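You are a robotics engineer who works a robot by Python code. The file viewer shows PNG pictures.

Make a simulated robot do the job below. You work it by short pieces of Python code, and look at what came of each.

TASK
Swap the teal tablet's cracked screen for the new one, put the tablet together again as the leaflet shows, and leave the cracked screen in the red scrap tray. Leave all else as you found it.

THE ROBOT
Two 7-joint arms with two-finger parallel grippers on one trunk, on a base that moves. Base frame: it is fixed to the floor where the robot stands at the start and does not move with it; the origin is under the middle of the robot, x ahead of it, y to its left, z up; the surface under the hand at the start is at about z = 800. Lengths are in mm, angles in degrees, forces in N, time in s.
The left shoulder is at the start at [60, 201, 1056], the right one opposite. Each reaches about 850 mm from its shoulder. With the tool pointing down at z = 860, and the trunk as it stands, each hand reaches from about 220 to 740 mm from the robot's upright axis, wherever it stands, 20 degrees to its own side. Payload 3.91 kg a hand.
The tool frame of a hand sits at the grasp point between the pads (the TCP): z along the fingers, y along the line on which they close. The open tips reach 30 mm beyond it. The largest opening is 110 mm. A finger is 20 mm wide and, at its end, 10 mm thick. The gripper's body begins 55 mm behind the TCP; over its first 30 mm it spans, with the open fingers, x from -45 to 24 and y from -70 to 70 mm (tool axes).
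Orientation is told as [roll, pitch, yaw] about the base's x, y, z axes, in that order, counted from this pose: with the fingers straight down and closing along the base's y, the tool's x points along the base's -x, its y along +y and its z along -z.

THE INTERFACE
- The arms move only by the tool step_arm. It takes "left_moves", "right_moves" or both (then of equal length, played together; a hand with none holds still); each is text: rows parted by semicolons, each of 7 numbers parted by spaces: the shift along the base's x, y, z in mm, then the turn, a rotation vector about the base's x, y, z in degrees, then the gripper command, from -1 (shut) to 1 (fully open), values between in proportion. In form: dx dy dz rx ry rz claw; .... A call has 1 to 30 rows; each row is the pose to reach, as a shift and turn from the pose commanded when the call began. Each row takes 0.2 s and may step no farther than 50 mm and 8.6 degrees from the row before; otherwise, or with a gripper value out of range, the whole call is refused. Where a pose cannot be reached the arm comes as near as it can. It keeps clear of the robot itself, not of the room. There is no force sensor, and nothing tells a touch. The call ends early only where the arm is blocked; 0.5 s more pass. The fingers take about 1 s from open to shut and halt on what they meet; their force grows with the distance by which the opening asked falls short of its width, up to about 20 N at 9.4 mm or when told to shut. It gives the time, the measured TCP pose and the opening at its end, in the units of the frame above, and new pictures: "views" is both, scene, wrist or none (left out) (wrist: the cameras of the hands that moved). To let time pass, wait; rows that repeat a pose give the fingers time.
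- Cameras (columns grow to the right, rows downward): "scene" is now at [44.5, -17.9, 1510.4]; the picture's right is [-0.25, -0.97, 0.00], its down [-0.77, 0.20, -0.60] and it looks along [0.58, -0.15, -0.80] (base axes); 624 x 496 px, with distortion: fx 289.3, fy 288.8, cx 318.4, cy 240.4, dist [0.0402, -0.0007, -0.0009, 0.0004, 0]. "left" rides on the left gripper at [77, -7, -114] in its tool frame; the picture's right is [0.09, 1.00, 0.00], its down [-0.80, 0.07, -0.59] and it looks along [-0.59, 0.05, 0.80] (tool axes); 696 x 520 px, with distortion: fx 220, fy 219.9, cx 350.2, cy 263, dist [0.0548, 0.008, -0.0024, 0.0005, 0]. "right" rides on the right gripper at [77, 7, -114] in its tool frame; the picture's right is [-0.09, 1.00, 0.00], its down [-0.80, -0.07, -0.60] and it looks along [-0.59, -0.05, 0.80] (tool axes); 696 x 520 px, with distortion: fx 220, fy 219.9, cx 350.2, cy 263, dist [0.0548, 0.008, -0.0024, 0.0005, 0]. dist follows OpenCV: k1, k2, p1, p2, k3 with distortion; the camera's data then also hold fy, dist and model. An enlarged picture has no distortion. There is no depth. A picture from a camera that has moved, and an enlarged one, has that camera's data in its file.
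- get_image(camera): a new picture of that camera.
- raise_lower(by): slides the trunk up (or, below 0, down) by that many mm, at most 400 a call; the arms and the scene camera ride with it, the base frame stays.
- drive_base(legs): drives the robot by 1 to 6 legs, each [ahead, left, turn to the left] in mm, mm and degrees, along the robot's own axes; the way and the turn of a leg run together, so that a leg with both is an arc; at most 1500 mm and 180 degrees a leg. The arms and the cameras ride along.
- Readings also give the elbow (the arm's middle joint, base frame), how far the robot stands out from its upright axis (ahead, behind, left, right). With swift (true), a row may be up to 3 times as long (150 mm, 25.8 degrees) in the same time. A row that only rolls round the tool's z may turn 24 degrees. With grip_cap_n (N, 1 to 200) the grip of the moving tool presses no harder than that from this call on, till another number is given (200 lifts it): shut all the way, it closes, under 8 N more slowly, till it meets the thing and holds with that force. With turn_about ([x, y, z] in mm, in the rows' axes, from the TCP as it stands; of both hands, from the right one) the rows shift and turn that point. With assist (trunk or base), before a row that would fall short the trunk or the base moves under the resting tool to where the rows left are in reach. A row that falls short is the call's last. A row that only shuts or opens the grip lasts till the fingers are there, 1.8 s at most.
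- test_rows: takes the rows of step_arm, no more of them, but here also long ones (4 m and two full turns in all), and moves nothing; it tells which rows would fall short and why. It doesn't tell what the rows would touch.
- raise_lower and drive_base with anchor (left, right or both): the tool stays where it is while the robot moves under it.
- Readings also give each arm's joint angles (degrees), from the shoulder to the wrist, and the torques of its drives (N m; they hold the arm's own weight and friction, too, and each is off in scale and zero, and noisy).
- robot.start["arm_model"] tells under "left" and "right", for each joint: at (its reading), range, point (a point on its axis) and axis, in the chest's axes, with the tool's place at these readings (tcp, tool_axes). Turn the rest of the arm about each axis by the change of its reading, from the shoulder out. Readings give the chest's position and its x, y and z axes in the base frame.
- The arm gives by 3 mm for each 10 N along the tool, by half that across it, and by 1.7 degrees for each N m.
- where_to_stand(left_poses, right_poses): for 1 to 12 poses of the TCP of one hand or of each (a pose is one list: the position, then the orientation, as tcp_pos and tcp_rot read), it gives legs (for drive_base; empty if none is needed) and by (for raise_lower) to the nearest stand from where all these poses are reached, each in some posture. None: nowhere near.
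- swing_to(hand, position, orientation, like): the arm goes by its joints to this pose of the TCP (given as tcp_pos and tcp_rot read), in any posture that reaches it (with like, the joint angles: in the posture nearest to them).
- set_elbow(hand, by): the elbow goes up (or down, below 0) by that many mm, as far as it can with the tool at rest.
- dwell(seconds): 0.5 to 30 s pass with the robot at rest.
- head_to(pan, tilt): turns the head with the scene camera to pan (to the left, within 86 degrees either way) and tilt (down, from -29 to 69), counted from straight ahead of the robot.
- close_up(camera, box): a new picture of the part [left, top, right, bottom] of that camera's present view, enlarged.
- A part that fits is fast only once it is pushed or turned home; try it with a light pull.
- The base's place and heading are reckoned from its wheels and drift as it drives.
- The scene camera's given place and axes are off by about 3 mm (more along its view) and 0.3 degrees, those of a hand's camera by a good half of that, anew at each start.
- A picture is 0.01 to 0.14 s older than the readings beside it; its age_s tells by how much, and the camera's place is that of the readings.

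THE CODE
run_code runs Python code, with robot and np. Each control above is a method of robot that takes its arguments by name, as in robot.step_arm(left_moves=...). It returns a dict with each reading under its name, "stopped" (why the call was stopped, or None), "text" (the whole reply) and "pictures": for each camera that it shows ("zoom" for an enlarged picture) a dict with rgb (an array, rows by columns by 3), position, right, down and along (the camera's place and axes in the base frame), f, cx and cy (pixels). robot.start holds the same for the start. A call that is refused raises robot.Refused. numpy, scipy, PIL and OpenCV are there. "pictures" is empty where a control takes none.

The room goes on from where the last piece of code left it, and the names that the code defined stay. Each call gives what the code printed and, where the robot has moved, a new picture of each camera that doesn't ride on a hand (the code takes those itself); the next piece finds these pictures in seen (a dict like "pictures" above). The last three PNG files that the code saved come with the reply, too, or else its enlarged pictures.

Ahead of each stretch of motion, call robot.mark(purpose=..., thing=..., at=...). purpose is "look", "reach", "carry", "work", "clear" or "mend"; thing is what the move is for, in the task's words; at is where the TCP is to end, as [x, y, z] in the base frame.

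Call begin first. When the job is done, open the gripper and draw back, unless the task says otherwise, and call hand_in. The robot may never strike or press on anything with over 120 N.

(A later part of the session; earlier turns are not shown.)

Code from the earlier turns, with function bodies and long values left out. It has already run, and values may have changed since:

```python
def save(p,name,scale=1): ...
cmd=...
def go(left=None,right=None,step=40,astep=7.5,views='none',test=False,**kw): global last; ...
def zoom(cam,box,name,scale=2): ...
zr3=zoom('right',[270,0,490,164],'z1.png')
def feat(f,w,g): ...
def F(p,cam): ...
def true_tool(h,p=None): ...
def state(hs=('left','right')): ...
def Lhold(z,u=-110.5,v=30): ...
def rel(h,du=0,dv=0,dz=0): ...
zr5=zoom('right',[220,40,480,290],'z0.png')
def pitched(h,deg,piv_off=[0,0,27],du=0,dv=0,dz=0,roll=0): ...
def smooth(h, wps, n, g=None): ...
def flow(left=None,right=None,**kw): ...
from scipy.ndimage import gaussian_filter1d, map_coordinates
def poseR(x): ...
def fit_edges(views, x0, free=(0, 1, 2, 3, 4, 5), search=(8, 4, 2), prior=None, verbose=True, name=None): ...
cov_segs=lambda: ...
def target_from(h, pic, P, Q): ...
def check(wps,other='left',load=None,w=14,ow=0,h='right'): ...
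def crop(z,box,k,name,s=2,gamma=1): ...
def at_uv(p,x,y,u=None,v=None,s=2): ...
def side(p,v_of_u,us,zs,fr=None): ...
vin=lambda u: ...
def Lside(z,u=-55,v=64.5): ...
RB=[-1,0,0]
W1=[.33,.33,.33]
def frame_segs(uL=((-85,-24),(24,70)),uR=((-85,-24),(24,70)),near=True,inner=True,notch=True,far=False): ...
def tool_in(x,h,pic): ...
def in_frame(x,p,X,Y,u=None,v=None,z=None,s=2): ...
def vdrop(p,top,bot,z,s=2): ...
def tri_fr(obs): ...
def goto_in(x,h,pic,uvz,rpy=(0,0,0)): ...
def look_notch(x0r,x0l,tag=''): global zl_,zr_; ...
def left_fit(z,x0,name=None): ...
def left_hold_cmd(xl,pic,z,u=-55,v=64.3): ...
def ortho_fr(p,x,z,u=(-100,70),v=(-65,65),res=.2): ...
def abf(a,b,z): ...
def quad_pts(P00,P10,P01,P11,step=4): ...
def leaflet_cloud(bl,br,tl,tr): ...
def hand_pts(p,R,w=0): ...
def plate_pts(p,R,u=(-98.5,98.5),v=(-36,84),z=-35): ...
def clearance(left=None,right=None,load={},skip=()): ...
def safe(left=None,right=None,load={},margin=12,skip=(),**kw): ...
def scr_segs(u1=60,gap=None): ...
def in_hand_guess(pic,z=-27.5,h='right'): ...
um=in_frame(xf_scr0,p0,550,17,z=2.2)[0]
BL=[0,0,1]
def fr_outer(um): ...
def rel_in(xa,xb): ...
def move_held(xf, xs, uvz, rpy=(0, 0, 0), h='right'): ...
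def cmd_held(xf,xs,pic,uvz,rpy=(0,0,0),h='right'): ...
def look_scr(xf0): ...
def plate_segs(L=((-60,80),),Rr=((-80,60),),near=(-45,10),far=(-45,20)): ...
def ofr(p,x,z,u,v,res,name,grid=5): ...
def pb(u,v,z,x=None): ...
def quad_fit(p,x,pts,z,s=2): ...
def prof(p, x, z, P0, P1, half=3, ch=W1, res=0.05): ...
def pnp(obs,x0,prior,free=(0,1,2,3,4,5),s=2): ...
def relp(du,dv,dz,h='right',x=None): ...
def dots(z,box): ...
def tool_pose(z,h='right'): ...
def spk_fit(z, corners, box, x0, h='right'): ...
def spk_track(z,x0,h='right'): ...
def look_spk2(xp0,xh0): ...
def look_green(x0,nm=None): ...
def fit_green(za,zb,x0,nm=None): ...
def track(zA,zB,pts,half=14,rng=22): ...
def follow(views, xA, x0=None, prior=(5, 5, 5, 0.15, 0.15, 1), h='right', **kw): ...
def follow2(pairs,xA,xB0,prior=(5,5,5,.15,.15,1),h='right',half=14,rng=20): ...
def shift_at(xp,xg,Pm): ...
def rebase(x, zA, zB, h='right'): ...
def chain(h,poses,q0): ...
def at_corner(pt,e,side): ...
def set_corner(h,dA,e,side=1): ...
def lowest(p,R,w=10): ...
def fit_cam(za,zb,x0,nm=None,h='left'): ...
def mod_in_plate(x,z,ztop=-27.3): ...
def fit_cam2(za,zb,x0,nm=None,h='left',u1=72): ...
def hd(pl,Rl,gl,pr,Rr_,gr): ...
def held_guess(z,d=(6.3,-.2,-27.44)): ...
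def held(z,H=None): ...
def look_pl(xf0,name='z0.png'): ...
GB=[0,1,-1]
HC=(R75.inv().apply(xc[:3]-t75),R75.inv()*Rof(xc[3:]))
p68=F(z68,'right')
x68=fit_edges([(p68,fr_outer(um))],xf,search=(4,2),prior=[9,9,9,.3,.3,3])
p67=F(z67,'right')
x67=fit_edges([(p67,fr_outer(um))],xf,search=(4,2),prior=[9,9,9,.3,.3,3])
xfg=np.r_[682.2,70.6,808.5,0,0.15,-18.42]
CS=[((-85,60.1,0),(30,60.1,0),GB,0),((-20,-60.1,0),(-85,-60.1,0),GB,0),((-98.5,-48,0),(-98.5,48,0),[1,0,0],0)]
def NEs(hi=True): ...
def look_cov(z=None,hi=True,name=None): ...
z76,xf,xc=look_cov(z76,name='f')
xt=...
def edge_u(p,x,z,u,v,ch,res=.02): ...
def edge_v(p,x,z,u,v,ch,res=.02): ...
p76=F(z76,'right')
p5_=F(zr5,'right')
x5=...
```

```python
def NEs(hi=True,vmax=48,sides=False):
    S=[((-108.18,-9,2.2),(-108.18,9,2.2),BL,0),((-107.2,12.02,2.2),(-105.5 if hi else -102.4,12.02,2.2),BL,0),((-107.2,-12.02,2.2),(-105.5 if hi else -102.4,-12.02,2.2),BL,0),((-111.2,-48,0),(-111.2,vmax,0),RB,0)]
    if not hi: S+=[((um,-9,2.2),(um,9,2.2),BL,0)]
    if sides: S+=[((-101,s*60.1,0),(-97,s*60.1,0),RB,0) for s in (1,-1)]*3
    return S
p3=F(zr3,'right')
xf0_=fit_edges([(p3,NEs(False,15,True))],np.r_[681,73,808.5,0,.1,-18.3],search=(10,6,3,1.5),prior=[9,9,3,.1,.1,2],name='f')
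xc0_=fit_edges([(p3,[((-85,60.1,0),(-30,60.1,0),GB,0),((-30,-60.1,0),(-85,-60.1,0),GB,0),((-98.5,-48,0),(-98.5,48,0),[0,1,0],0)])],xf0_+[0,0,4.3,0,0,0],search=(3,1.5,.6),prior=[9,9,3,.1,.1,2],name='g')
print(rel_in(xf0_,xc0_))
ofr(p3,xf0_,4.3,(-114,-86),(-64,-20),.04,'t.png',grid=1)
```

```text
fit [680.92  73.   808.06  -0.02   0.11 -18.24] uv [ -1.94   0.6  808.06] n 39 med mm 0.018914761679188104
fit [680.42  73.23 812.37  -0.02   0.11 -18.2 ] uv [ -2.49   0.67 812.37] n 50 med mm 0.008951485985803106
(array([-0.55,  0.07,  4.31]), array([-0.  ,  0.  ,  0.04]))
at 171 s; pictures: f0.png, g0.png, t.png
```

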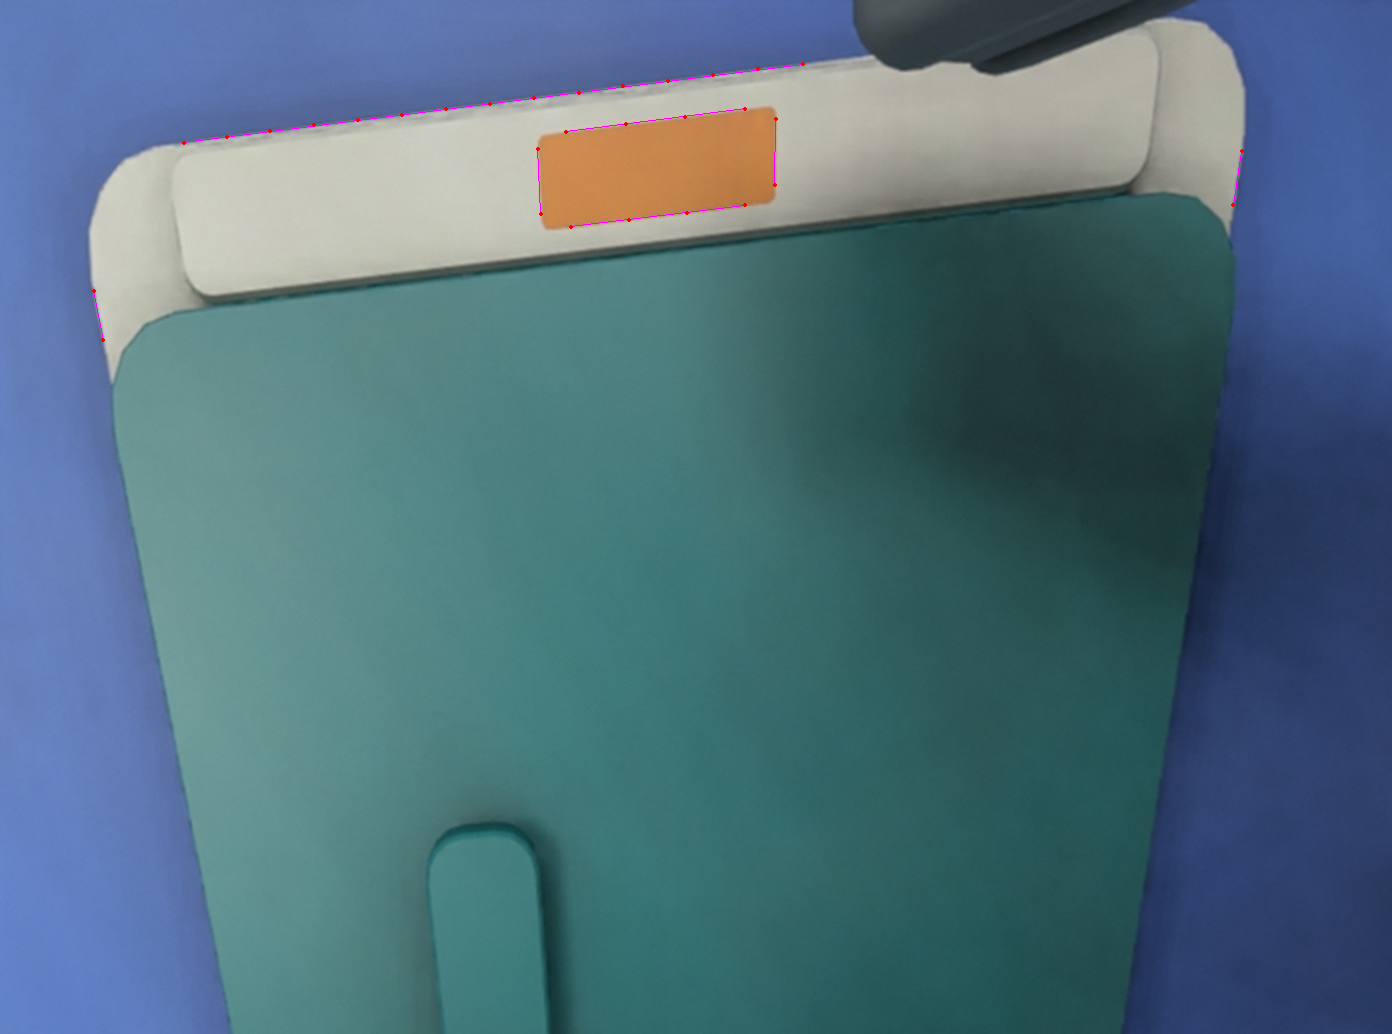

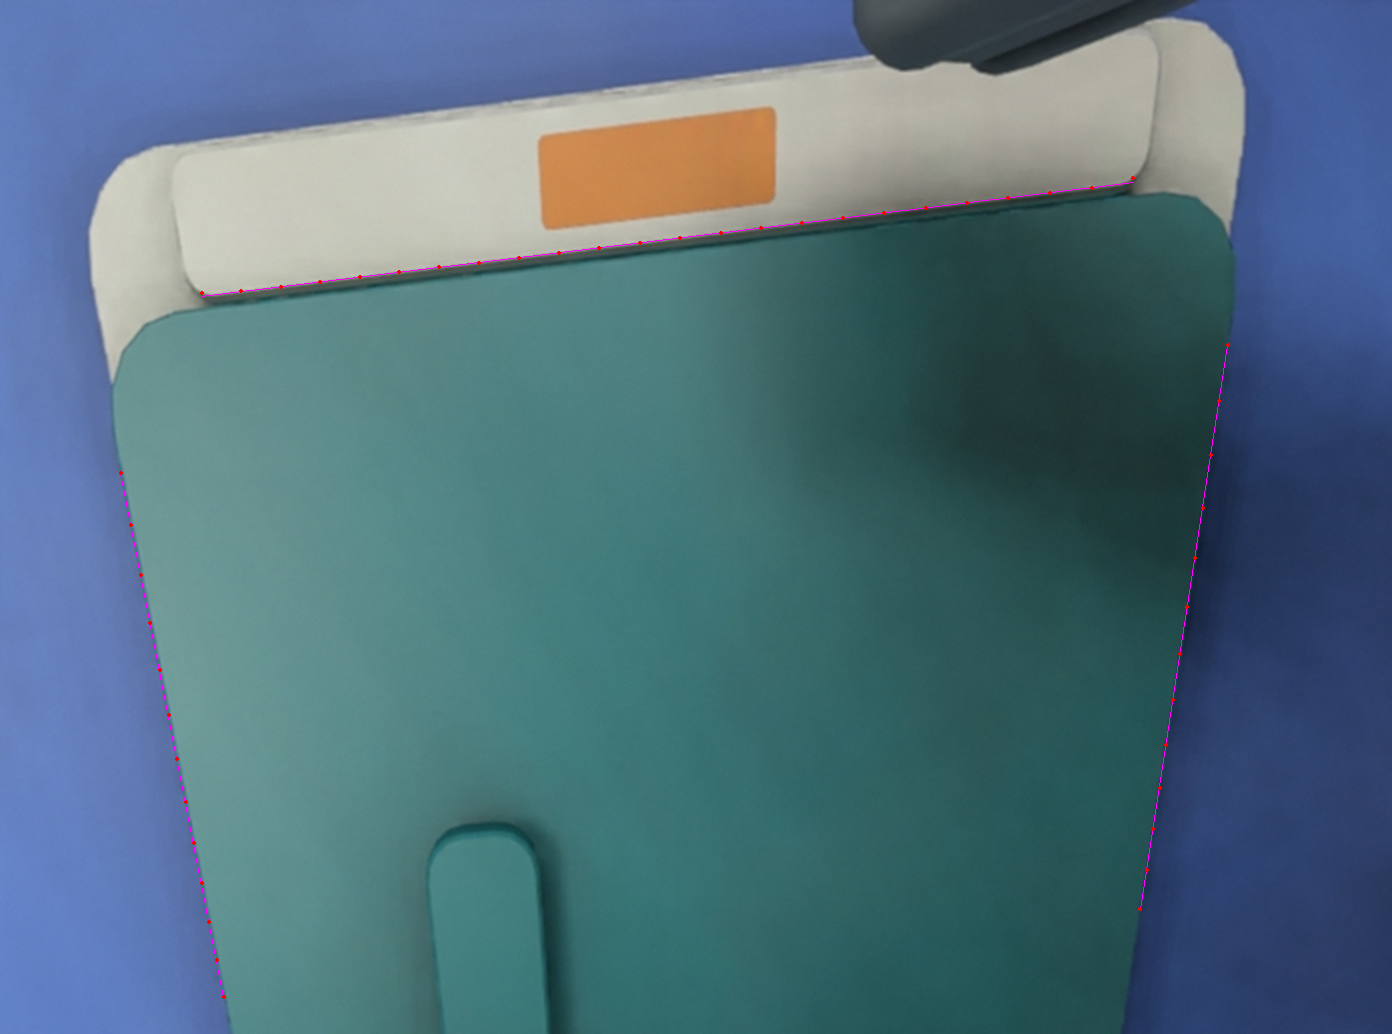

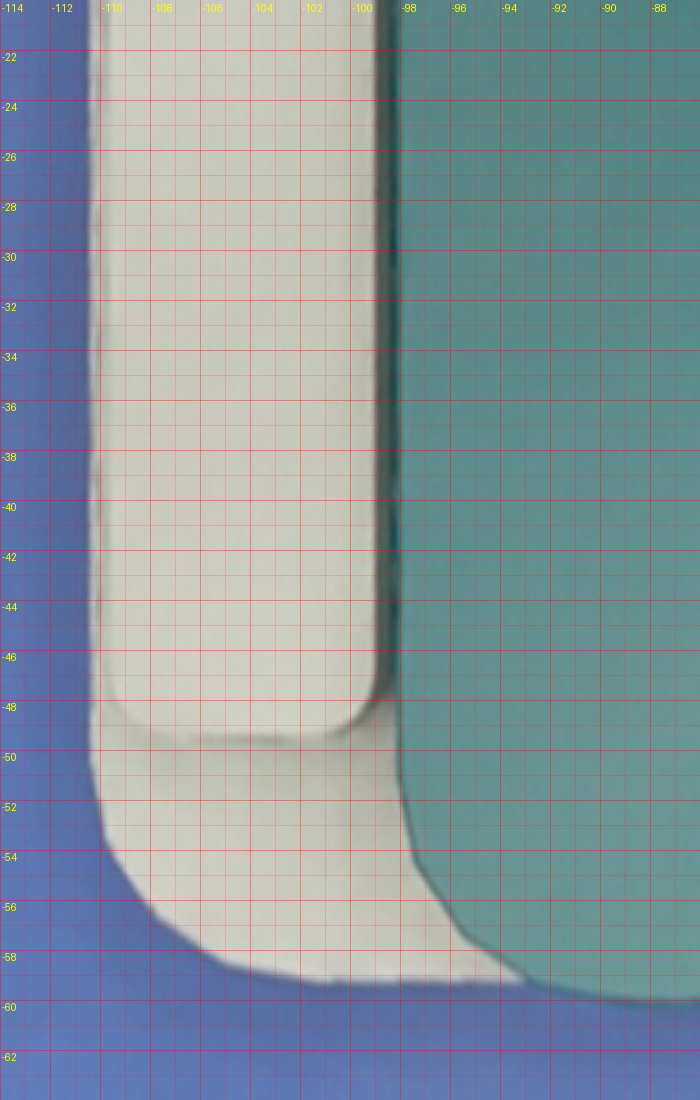

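```python
z76,xf,xc=look_cov(z76)
P,Q=cmd_held(xf,xc,z76,(0.3,0,8.3)); print(P-cmd['right']['p'],Q.as_euler('xyz',degrees=True))
r=go(right=[(P+[0,0,4.5],Q,None,1),(P,Q,None,2)])
z77,xf,xc=look_cov(name='f')
zb=zoom('left',[110,70,350,250],'zb.png')
```

```text
fit [681.87  70.18 808.49  -0.     0.15 -18.56] uv [ -0.16  -1.78 808.49] n 32 med mm 0.020441837087047256
fit [678.81  73.5  825.98   0.07   0.21 -18.41] uv [ -4.1    0.42 825.98] n 68 med mm 0.013737500686139272
cover in frame (array([-4.  ,  2.18, 17.48]), array([0.07, 0.06, 0.15])) 
 by the hand (array([-3.98,  2.1 , 17.58]), array([0.17, 0.02, 0.17])) 
tool in cover (array([ -7.39, -23.81,  30.21]), array([-0.05, -0.28, -0.06]))
[ 3.29 -3.34 -9.17] [  0.19   0.45 -18.58]
right [667.7  46.7 844.2] [  0.    0.  -18.3] w 13.4 cmd [668.6   47.78 846.67] elb [424.3, -42.9, 1225.1] 
  j [-39.7, 72.2, -10.1, 63.9, -8.0, 56.2, 38.8] tq [-6.53, -17.7, 0.42, -5.15, -0.06, 0.34, -0.07]
t 172.6 stopped None
fit [681.45  70.26 808.54   0.     0.16 -18.61] uv [ -0.58  -1.83 808.54] n 22 med mm 0.028234209668073558
fit [681.29  69.92 816.48  -1.1    0.21 -18.4 ] uv [ -0.62  -2.2  816.48] n 68 med mm 0.01698843432280861
cover in frame (array([-0.07, -0.37,  7.94]), array([-1.1 ,  0.05,  0.21])) 
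 by the hand (array([ 0.1 , -0.92,  7.62]), array([0.19, 0.03, 0.26])) 
tool in cover (array([ -7.22, -24.9 ,  29.27]), array([ 1.14, -0.25, -0.04]))
at 173 s; pictures: scene, z0.png, f0.png, zb.png
```

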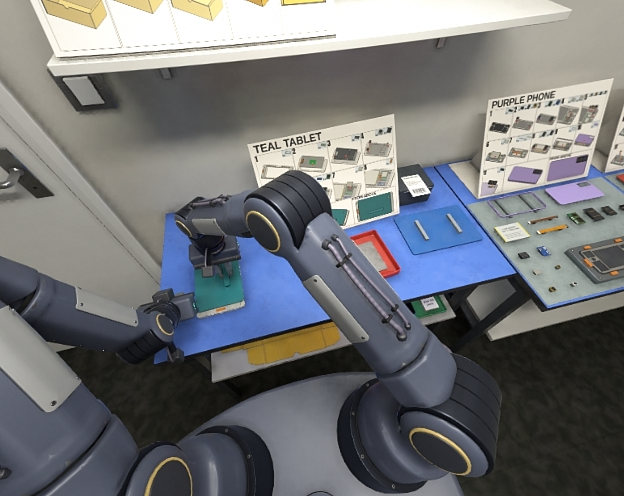

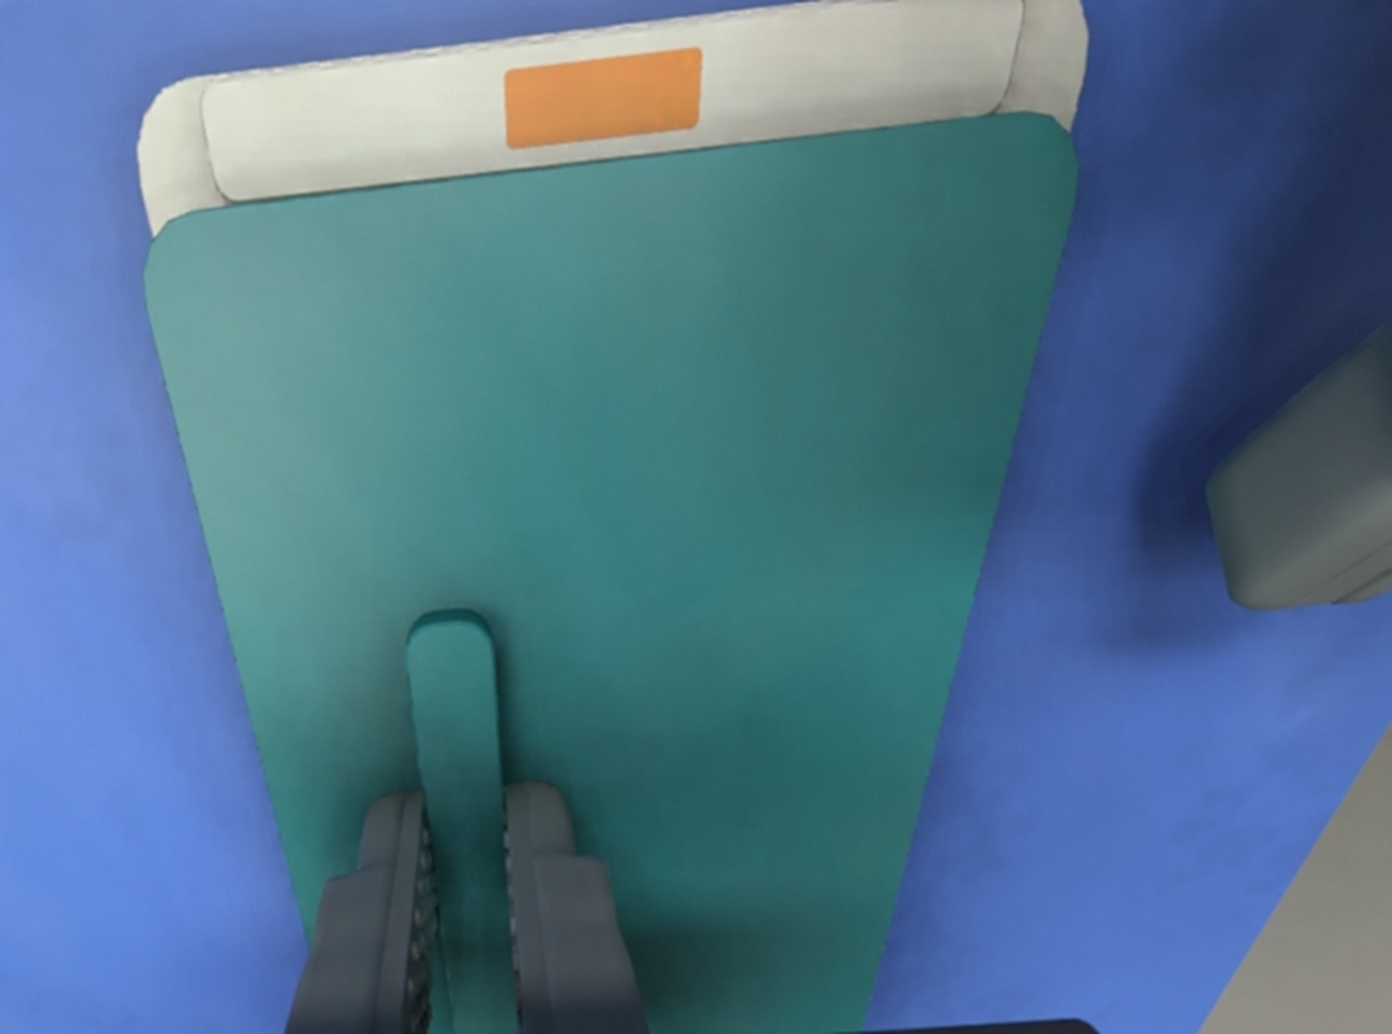

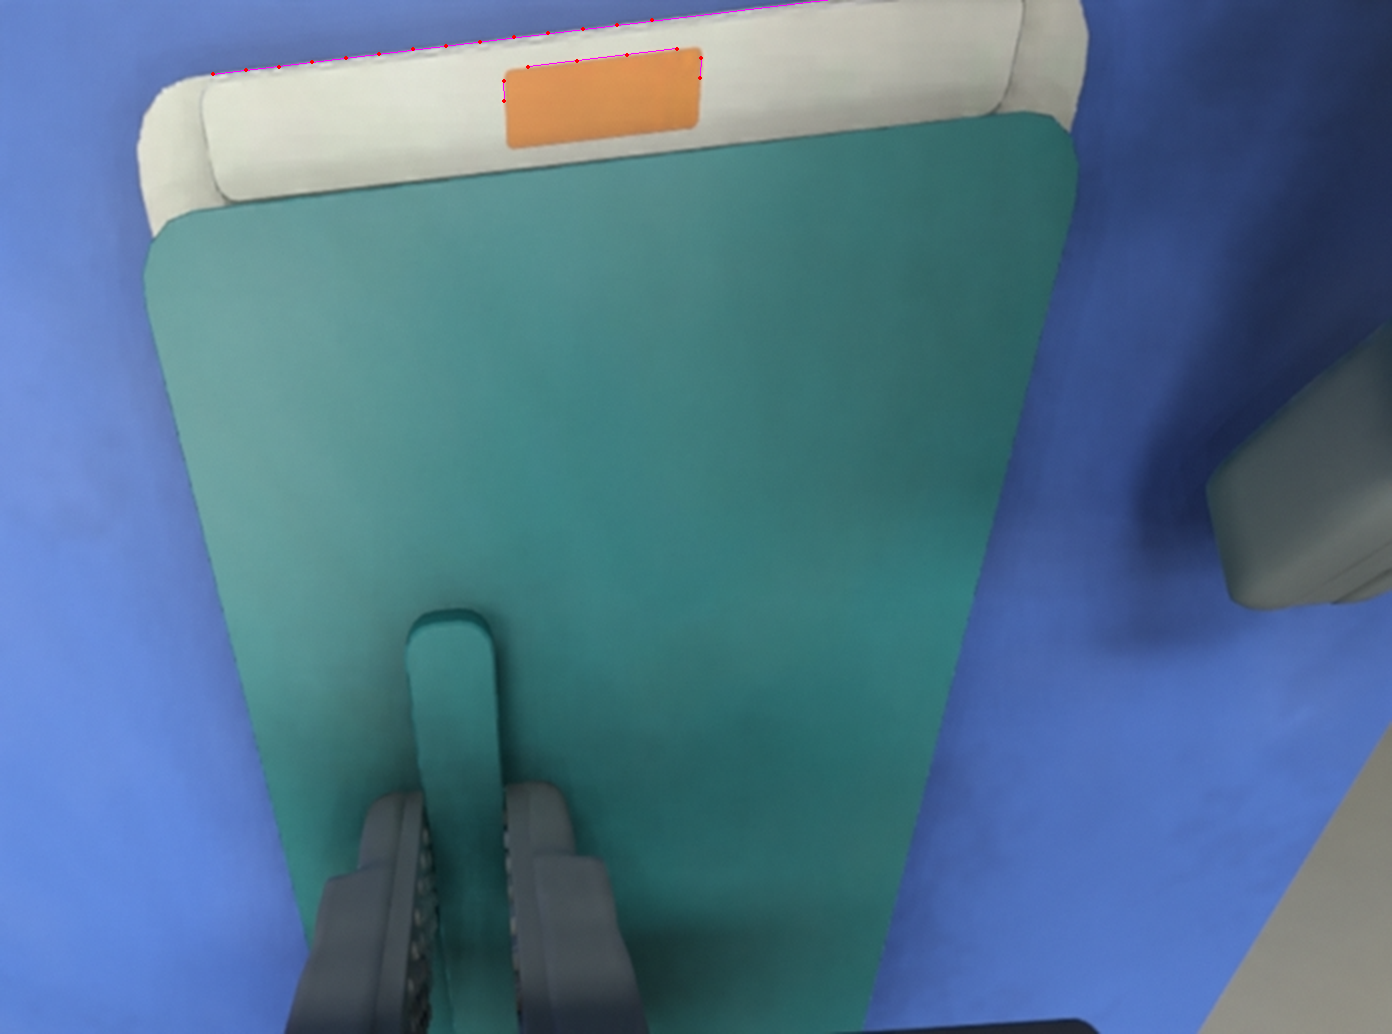

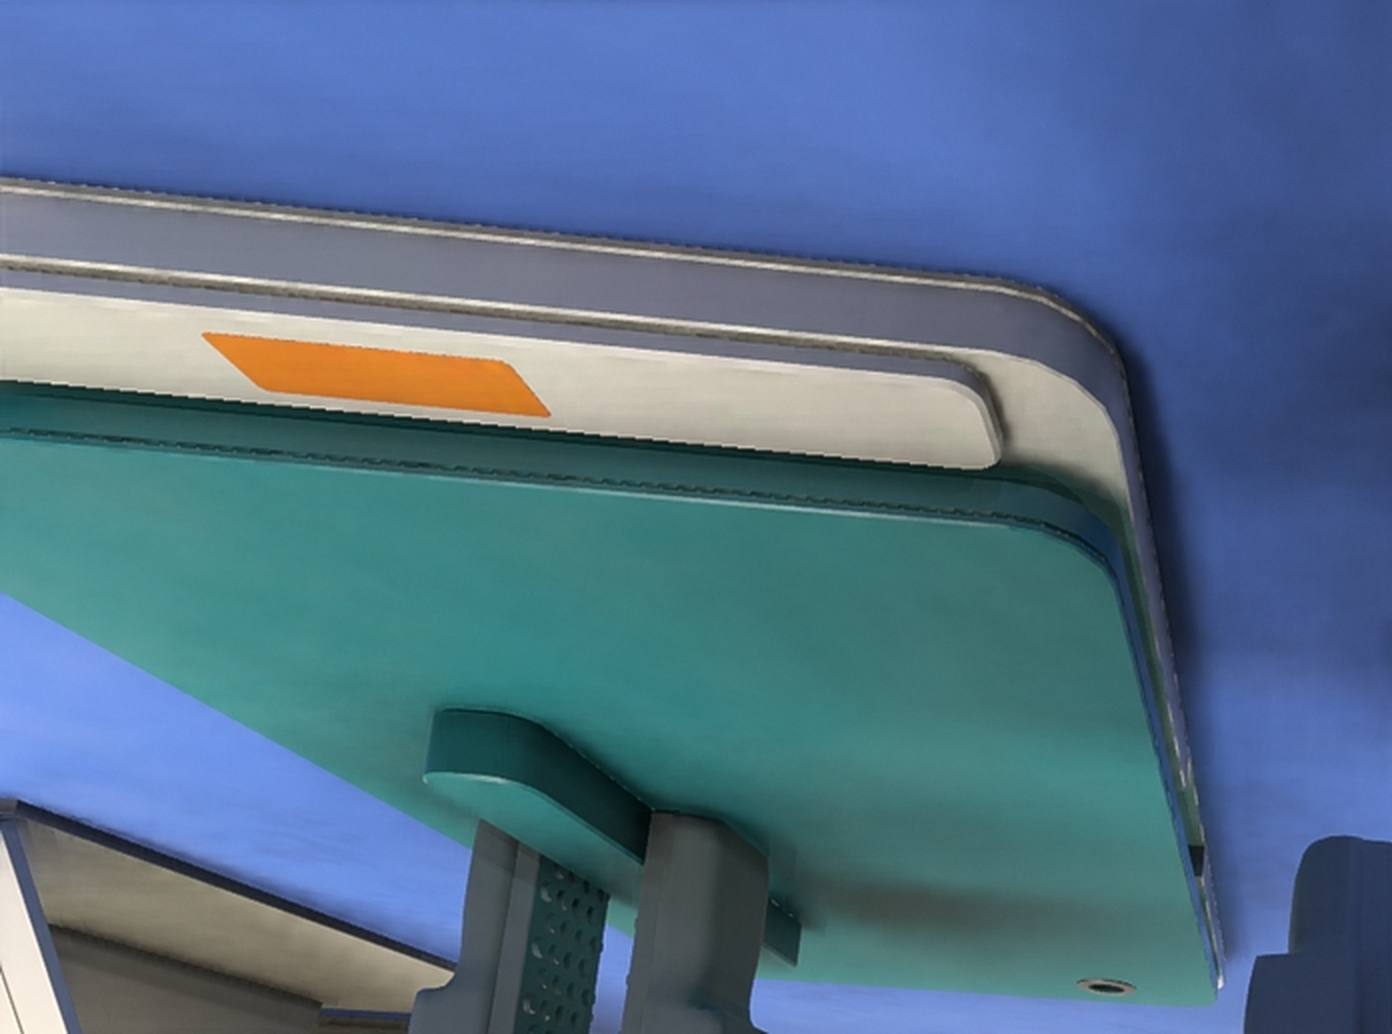

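```python
def look_cov2(z=None,name=None,xg=None):
    z=z or zoom('right',[220,0,620,130],'z0.png'); p=F(z,'right')
    S=NEs(False,48,False)+[((-101.5,s*60.1,0),(-99.3,s*60.1,0),RB,0) for s in (1,-1)]*3
    xf=fit_edges([(p,S)],xfg if xg is None else xg,search=(5,2,1),prior=[5,5,2,.1,.1,2],name=name)
    xs=fit_edges([(p,[((-85,60.1,0),(20,60.1,0),GB,0),((-20,-60.1,0),(-85,-60.1,0),GB,0),((-98.5,-48,0),(-98.5,48,0),[1,0,0],0)][:2])],held(z,HC),search=(2,1),prior=[.1,5,5,.1,.3,2],verbose=False)
    print('cover in frame, by the hand',rel_in(xf,held(z,HC)),'\n by its sides',rel_in(xf,xs)); return z,xf,held(z,HC)
z77,xf,xc=look_cov2(name='f')
```

```text
fit [681.48  70.17 808.75  -0.03   0.16 -18.62] uv [ -0.53  -1.9  808.75] n 39 med mm 0.025126357645509
cover in frame, by the hand (array([ 0.05, -0.85,  7.4 ]), array([0.22, 0.03, 0.27])) 
 by its sides (array([ 0.03, -0.8 ,  7.26]), array([0.22, 0.1 , 0.24]))
at 173 s; pictures: z0.png, f0.png
```

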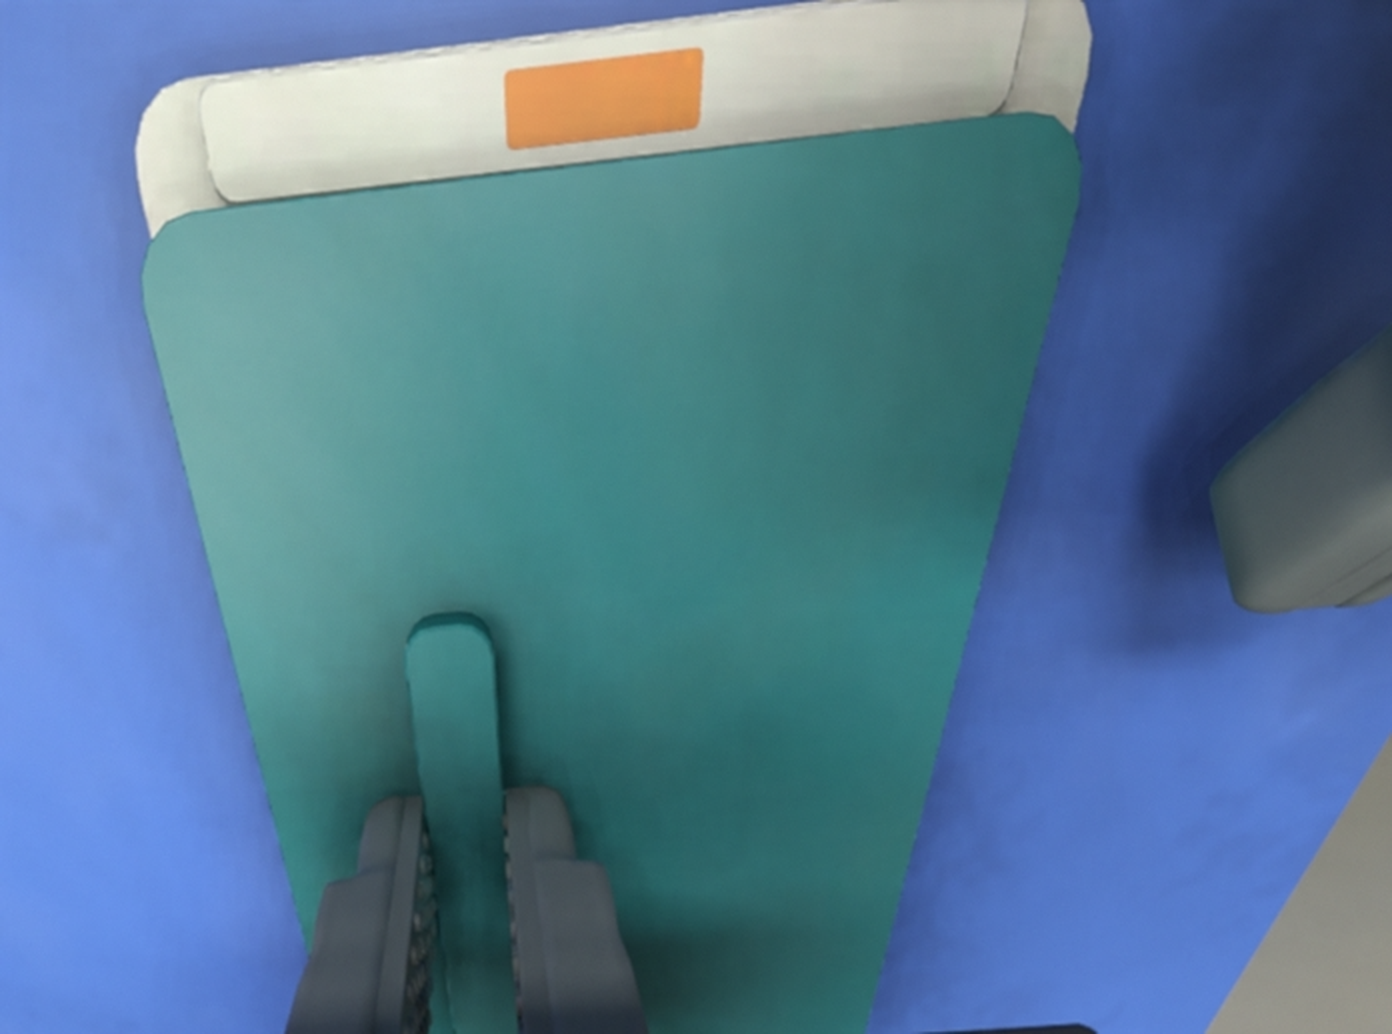

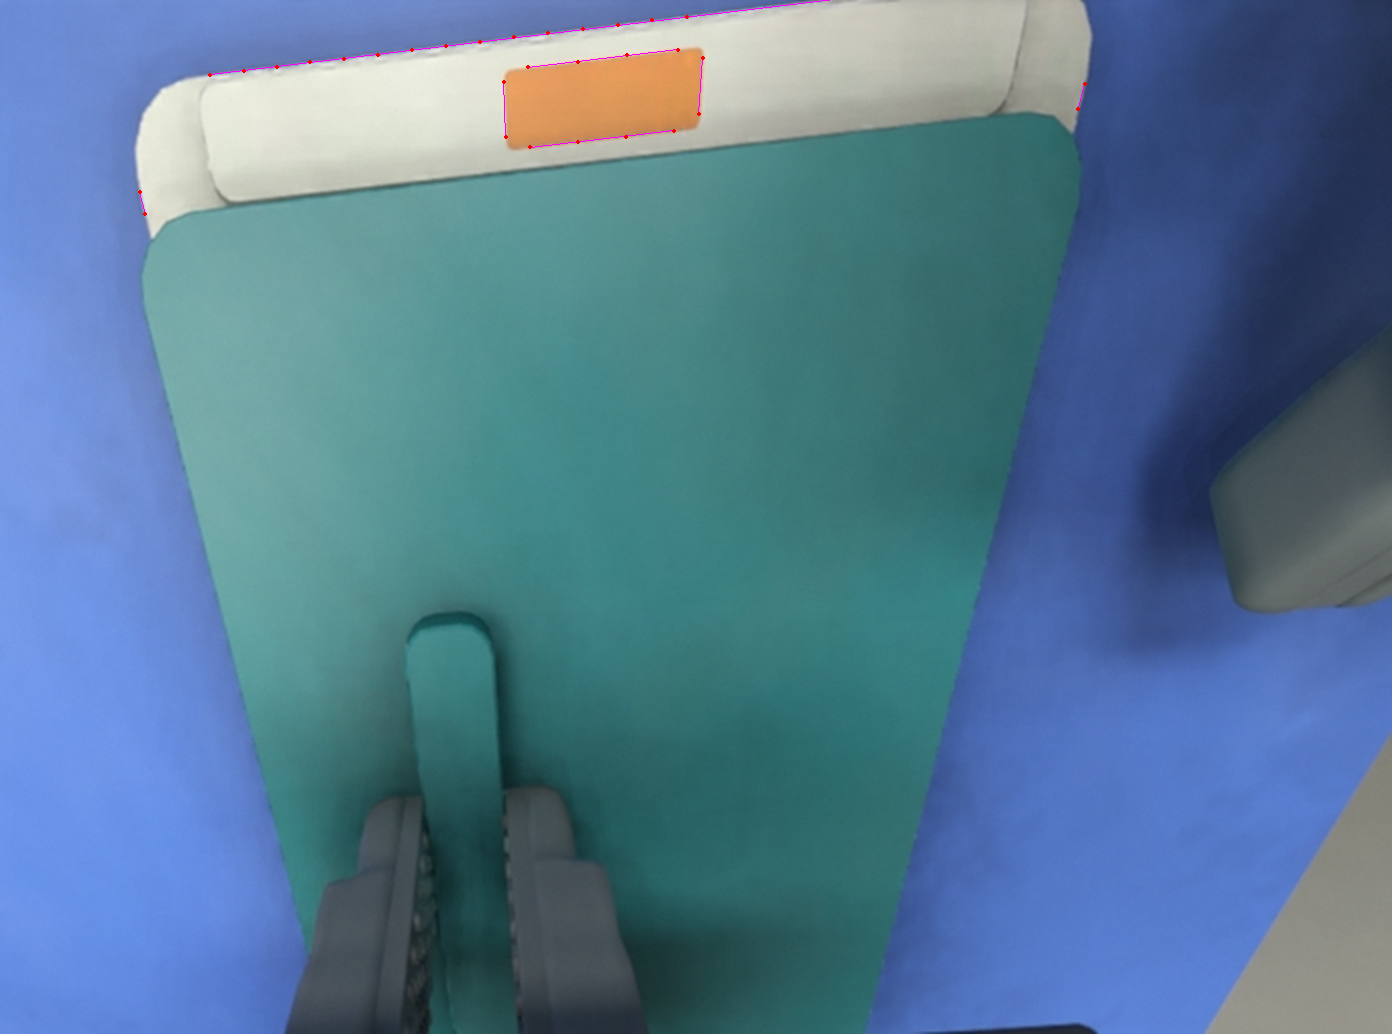

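```python
P,Q=cmd_held(xf,xc,z77,(0.25,-0.15,6.2),(0.03,0,0.08)); print(P-cmd['right']['p'],Q.as_euler('xyz',degrees=True))
r=go(right=[(P,Q,None,2)])
z78,xf,xc=look_cov2(xg=xf)
zb=zoom('left',[110,70,350,250],'zb.png')
```

```text
[ 0.36  0.75 -1.13] [ -0.01   0.41 -18.77]
right [667.3  48.7 844.4] [ -0.1   0.1 -18.8] w 13.4 cmd [668.96  48.53 845.55] elb [424.3, -42.9, 1225.1] 
  j [-39.8, 72.4, -10.2, 63.9, -7.8, 56.2, 39.2] tq [-6.94, -17.96, 0.17, -4.84, -0.06, 0.22, 0.0]
t 173.2 stopped None
fit [681.95  68.92 808.68  -0.06   0.16 -18.57] uv [  0.31  -2.95 808.68] n 38 med mm 0.018536882979836588
cover in frame, by the hand (array([ 0.14, -0.7 ,  6.76]), array([ 0.13,  0.09, -0.18])) 
 by its sides (array([ 0.13, -0.65,  6.62]), array([ 0.13,  0.14, -0.22]))
at 173 s; pictures: scene, z0.png, zb.png
```

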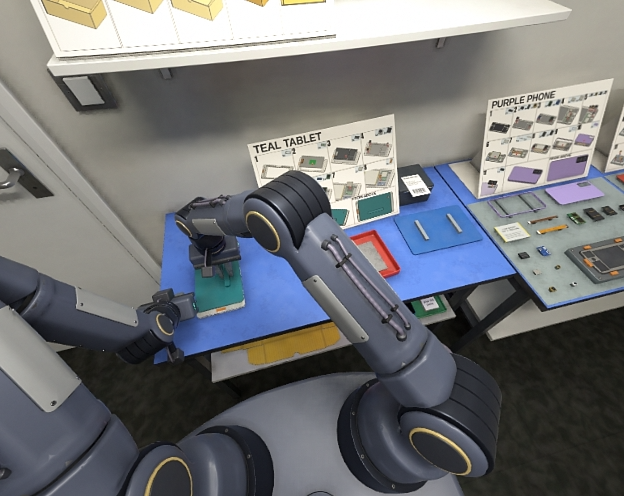

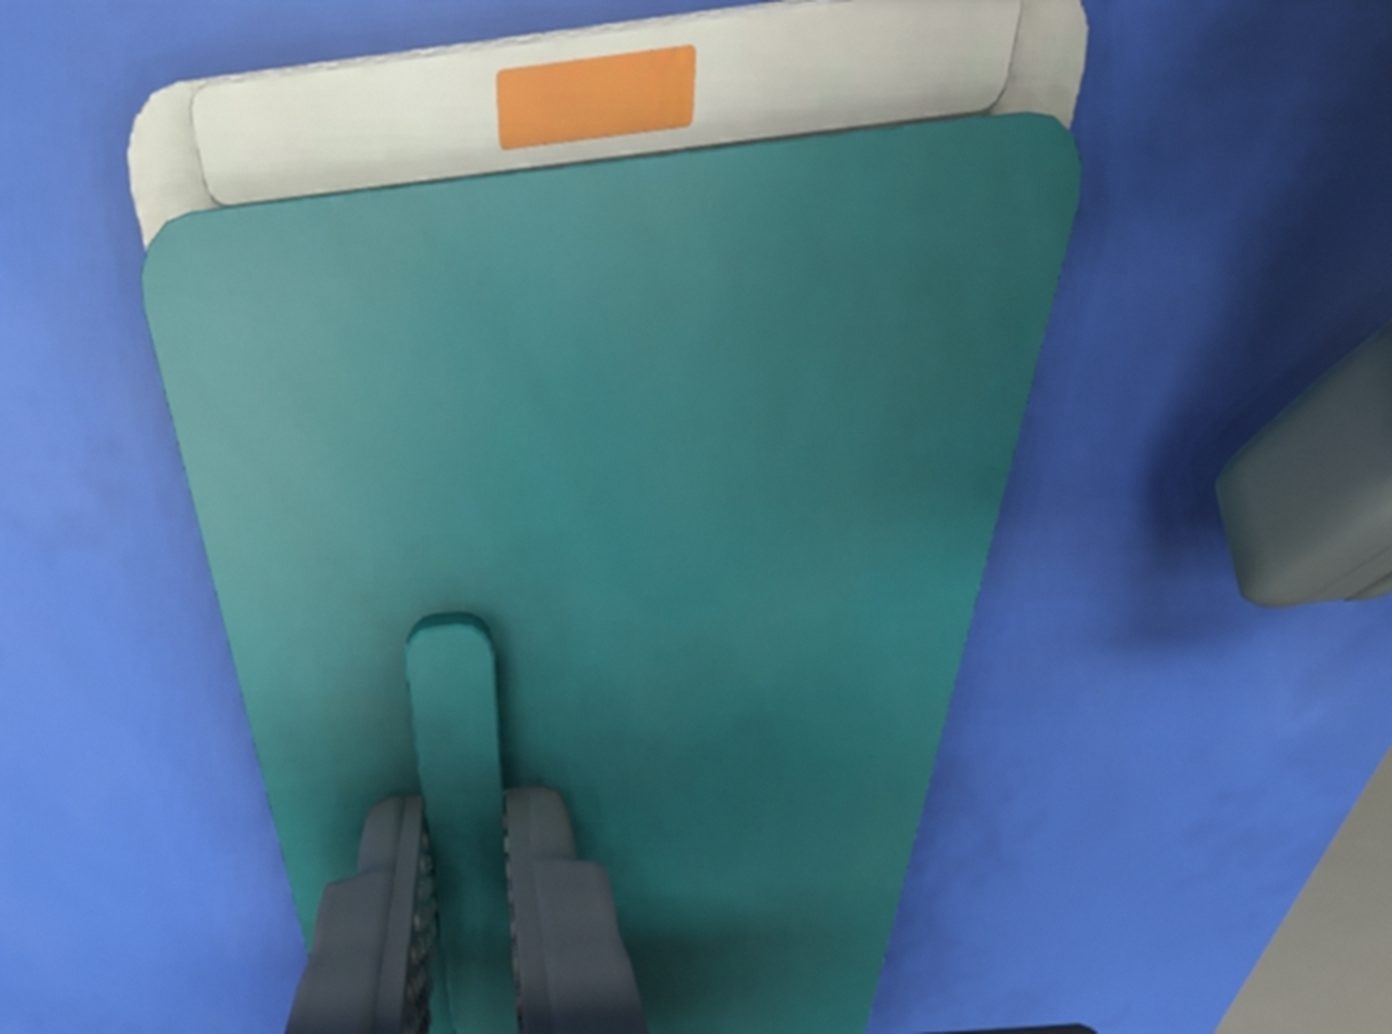

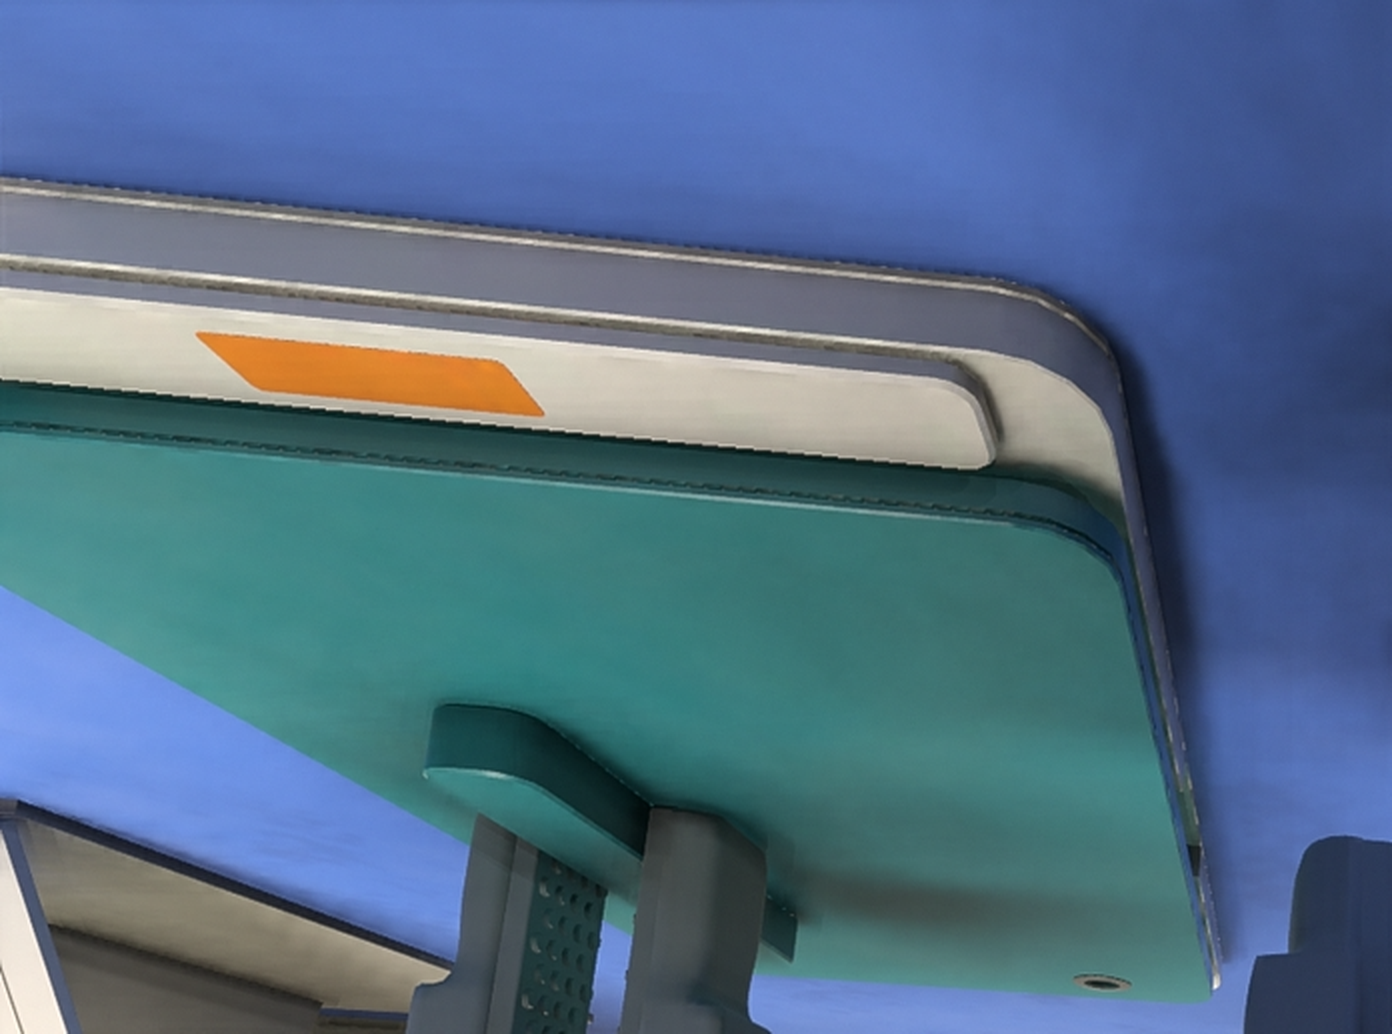

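```python
P,Q=cmd_held(xf,xc,z78,(0.3,0,5.4),(0.05,0,-0.05)); print(P-cmd['right']['p'],Q.as_euler('xyz',degrees=True))
r=go(right=[(P,Q,None,2)])
z79,xf,xc=look_cov2(xg=xf)
zb=zoom('left',[110,70,350,250],'zb.png')
```

```text
[ 0.38  0.63 -1.34] [ -0.09   0.33 -18.64]
right [667.9  50.6 843.6] [ -0.1   0.1 -18.8] w 13.4 cmd [669.34  49.16 844.21] elb [425.6, -42.7, 1222.0] 
  j [-39.8, 72.6, -10.2, 63.4, -7.8, 56.3, 39.3] tq [-7.35, -17.74, 0.31, -4.63, 0.15, 0.06, 0.03]
t 173.8 stopped None
fit [681.51  69.07 808.7   -0.06   0.16 -18.64] uv [ -0.15  -2.94 808.7 ] n 36 med mm 0.009987415140999802
cover in frame, by the hand (array([0.64, 0.28, 5.98]), array([ 0.23,  0.01, -0.22])) 
 by its sides (array([0.62, 0.33, 5.83]), array([ 0.23,  0.08, -0.25]))
at 174 s; pictures: scene, z0.png, zb.png
```

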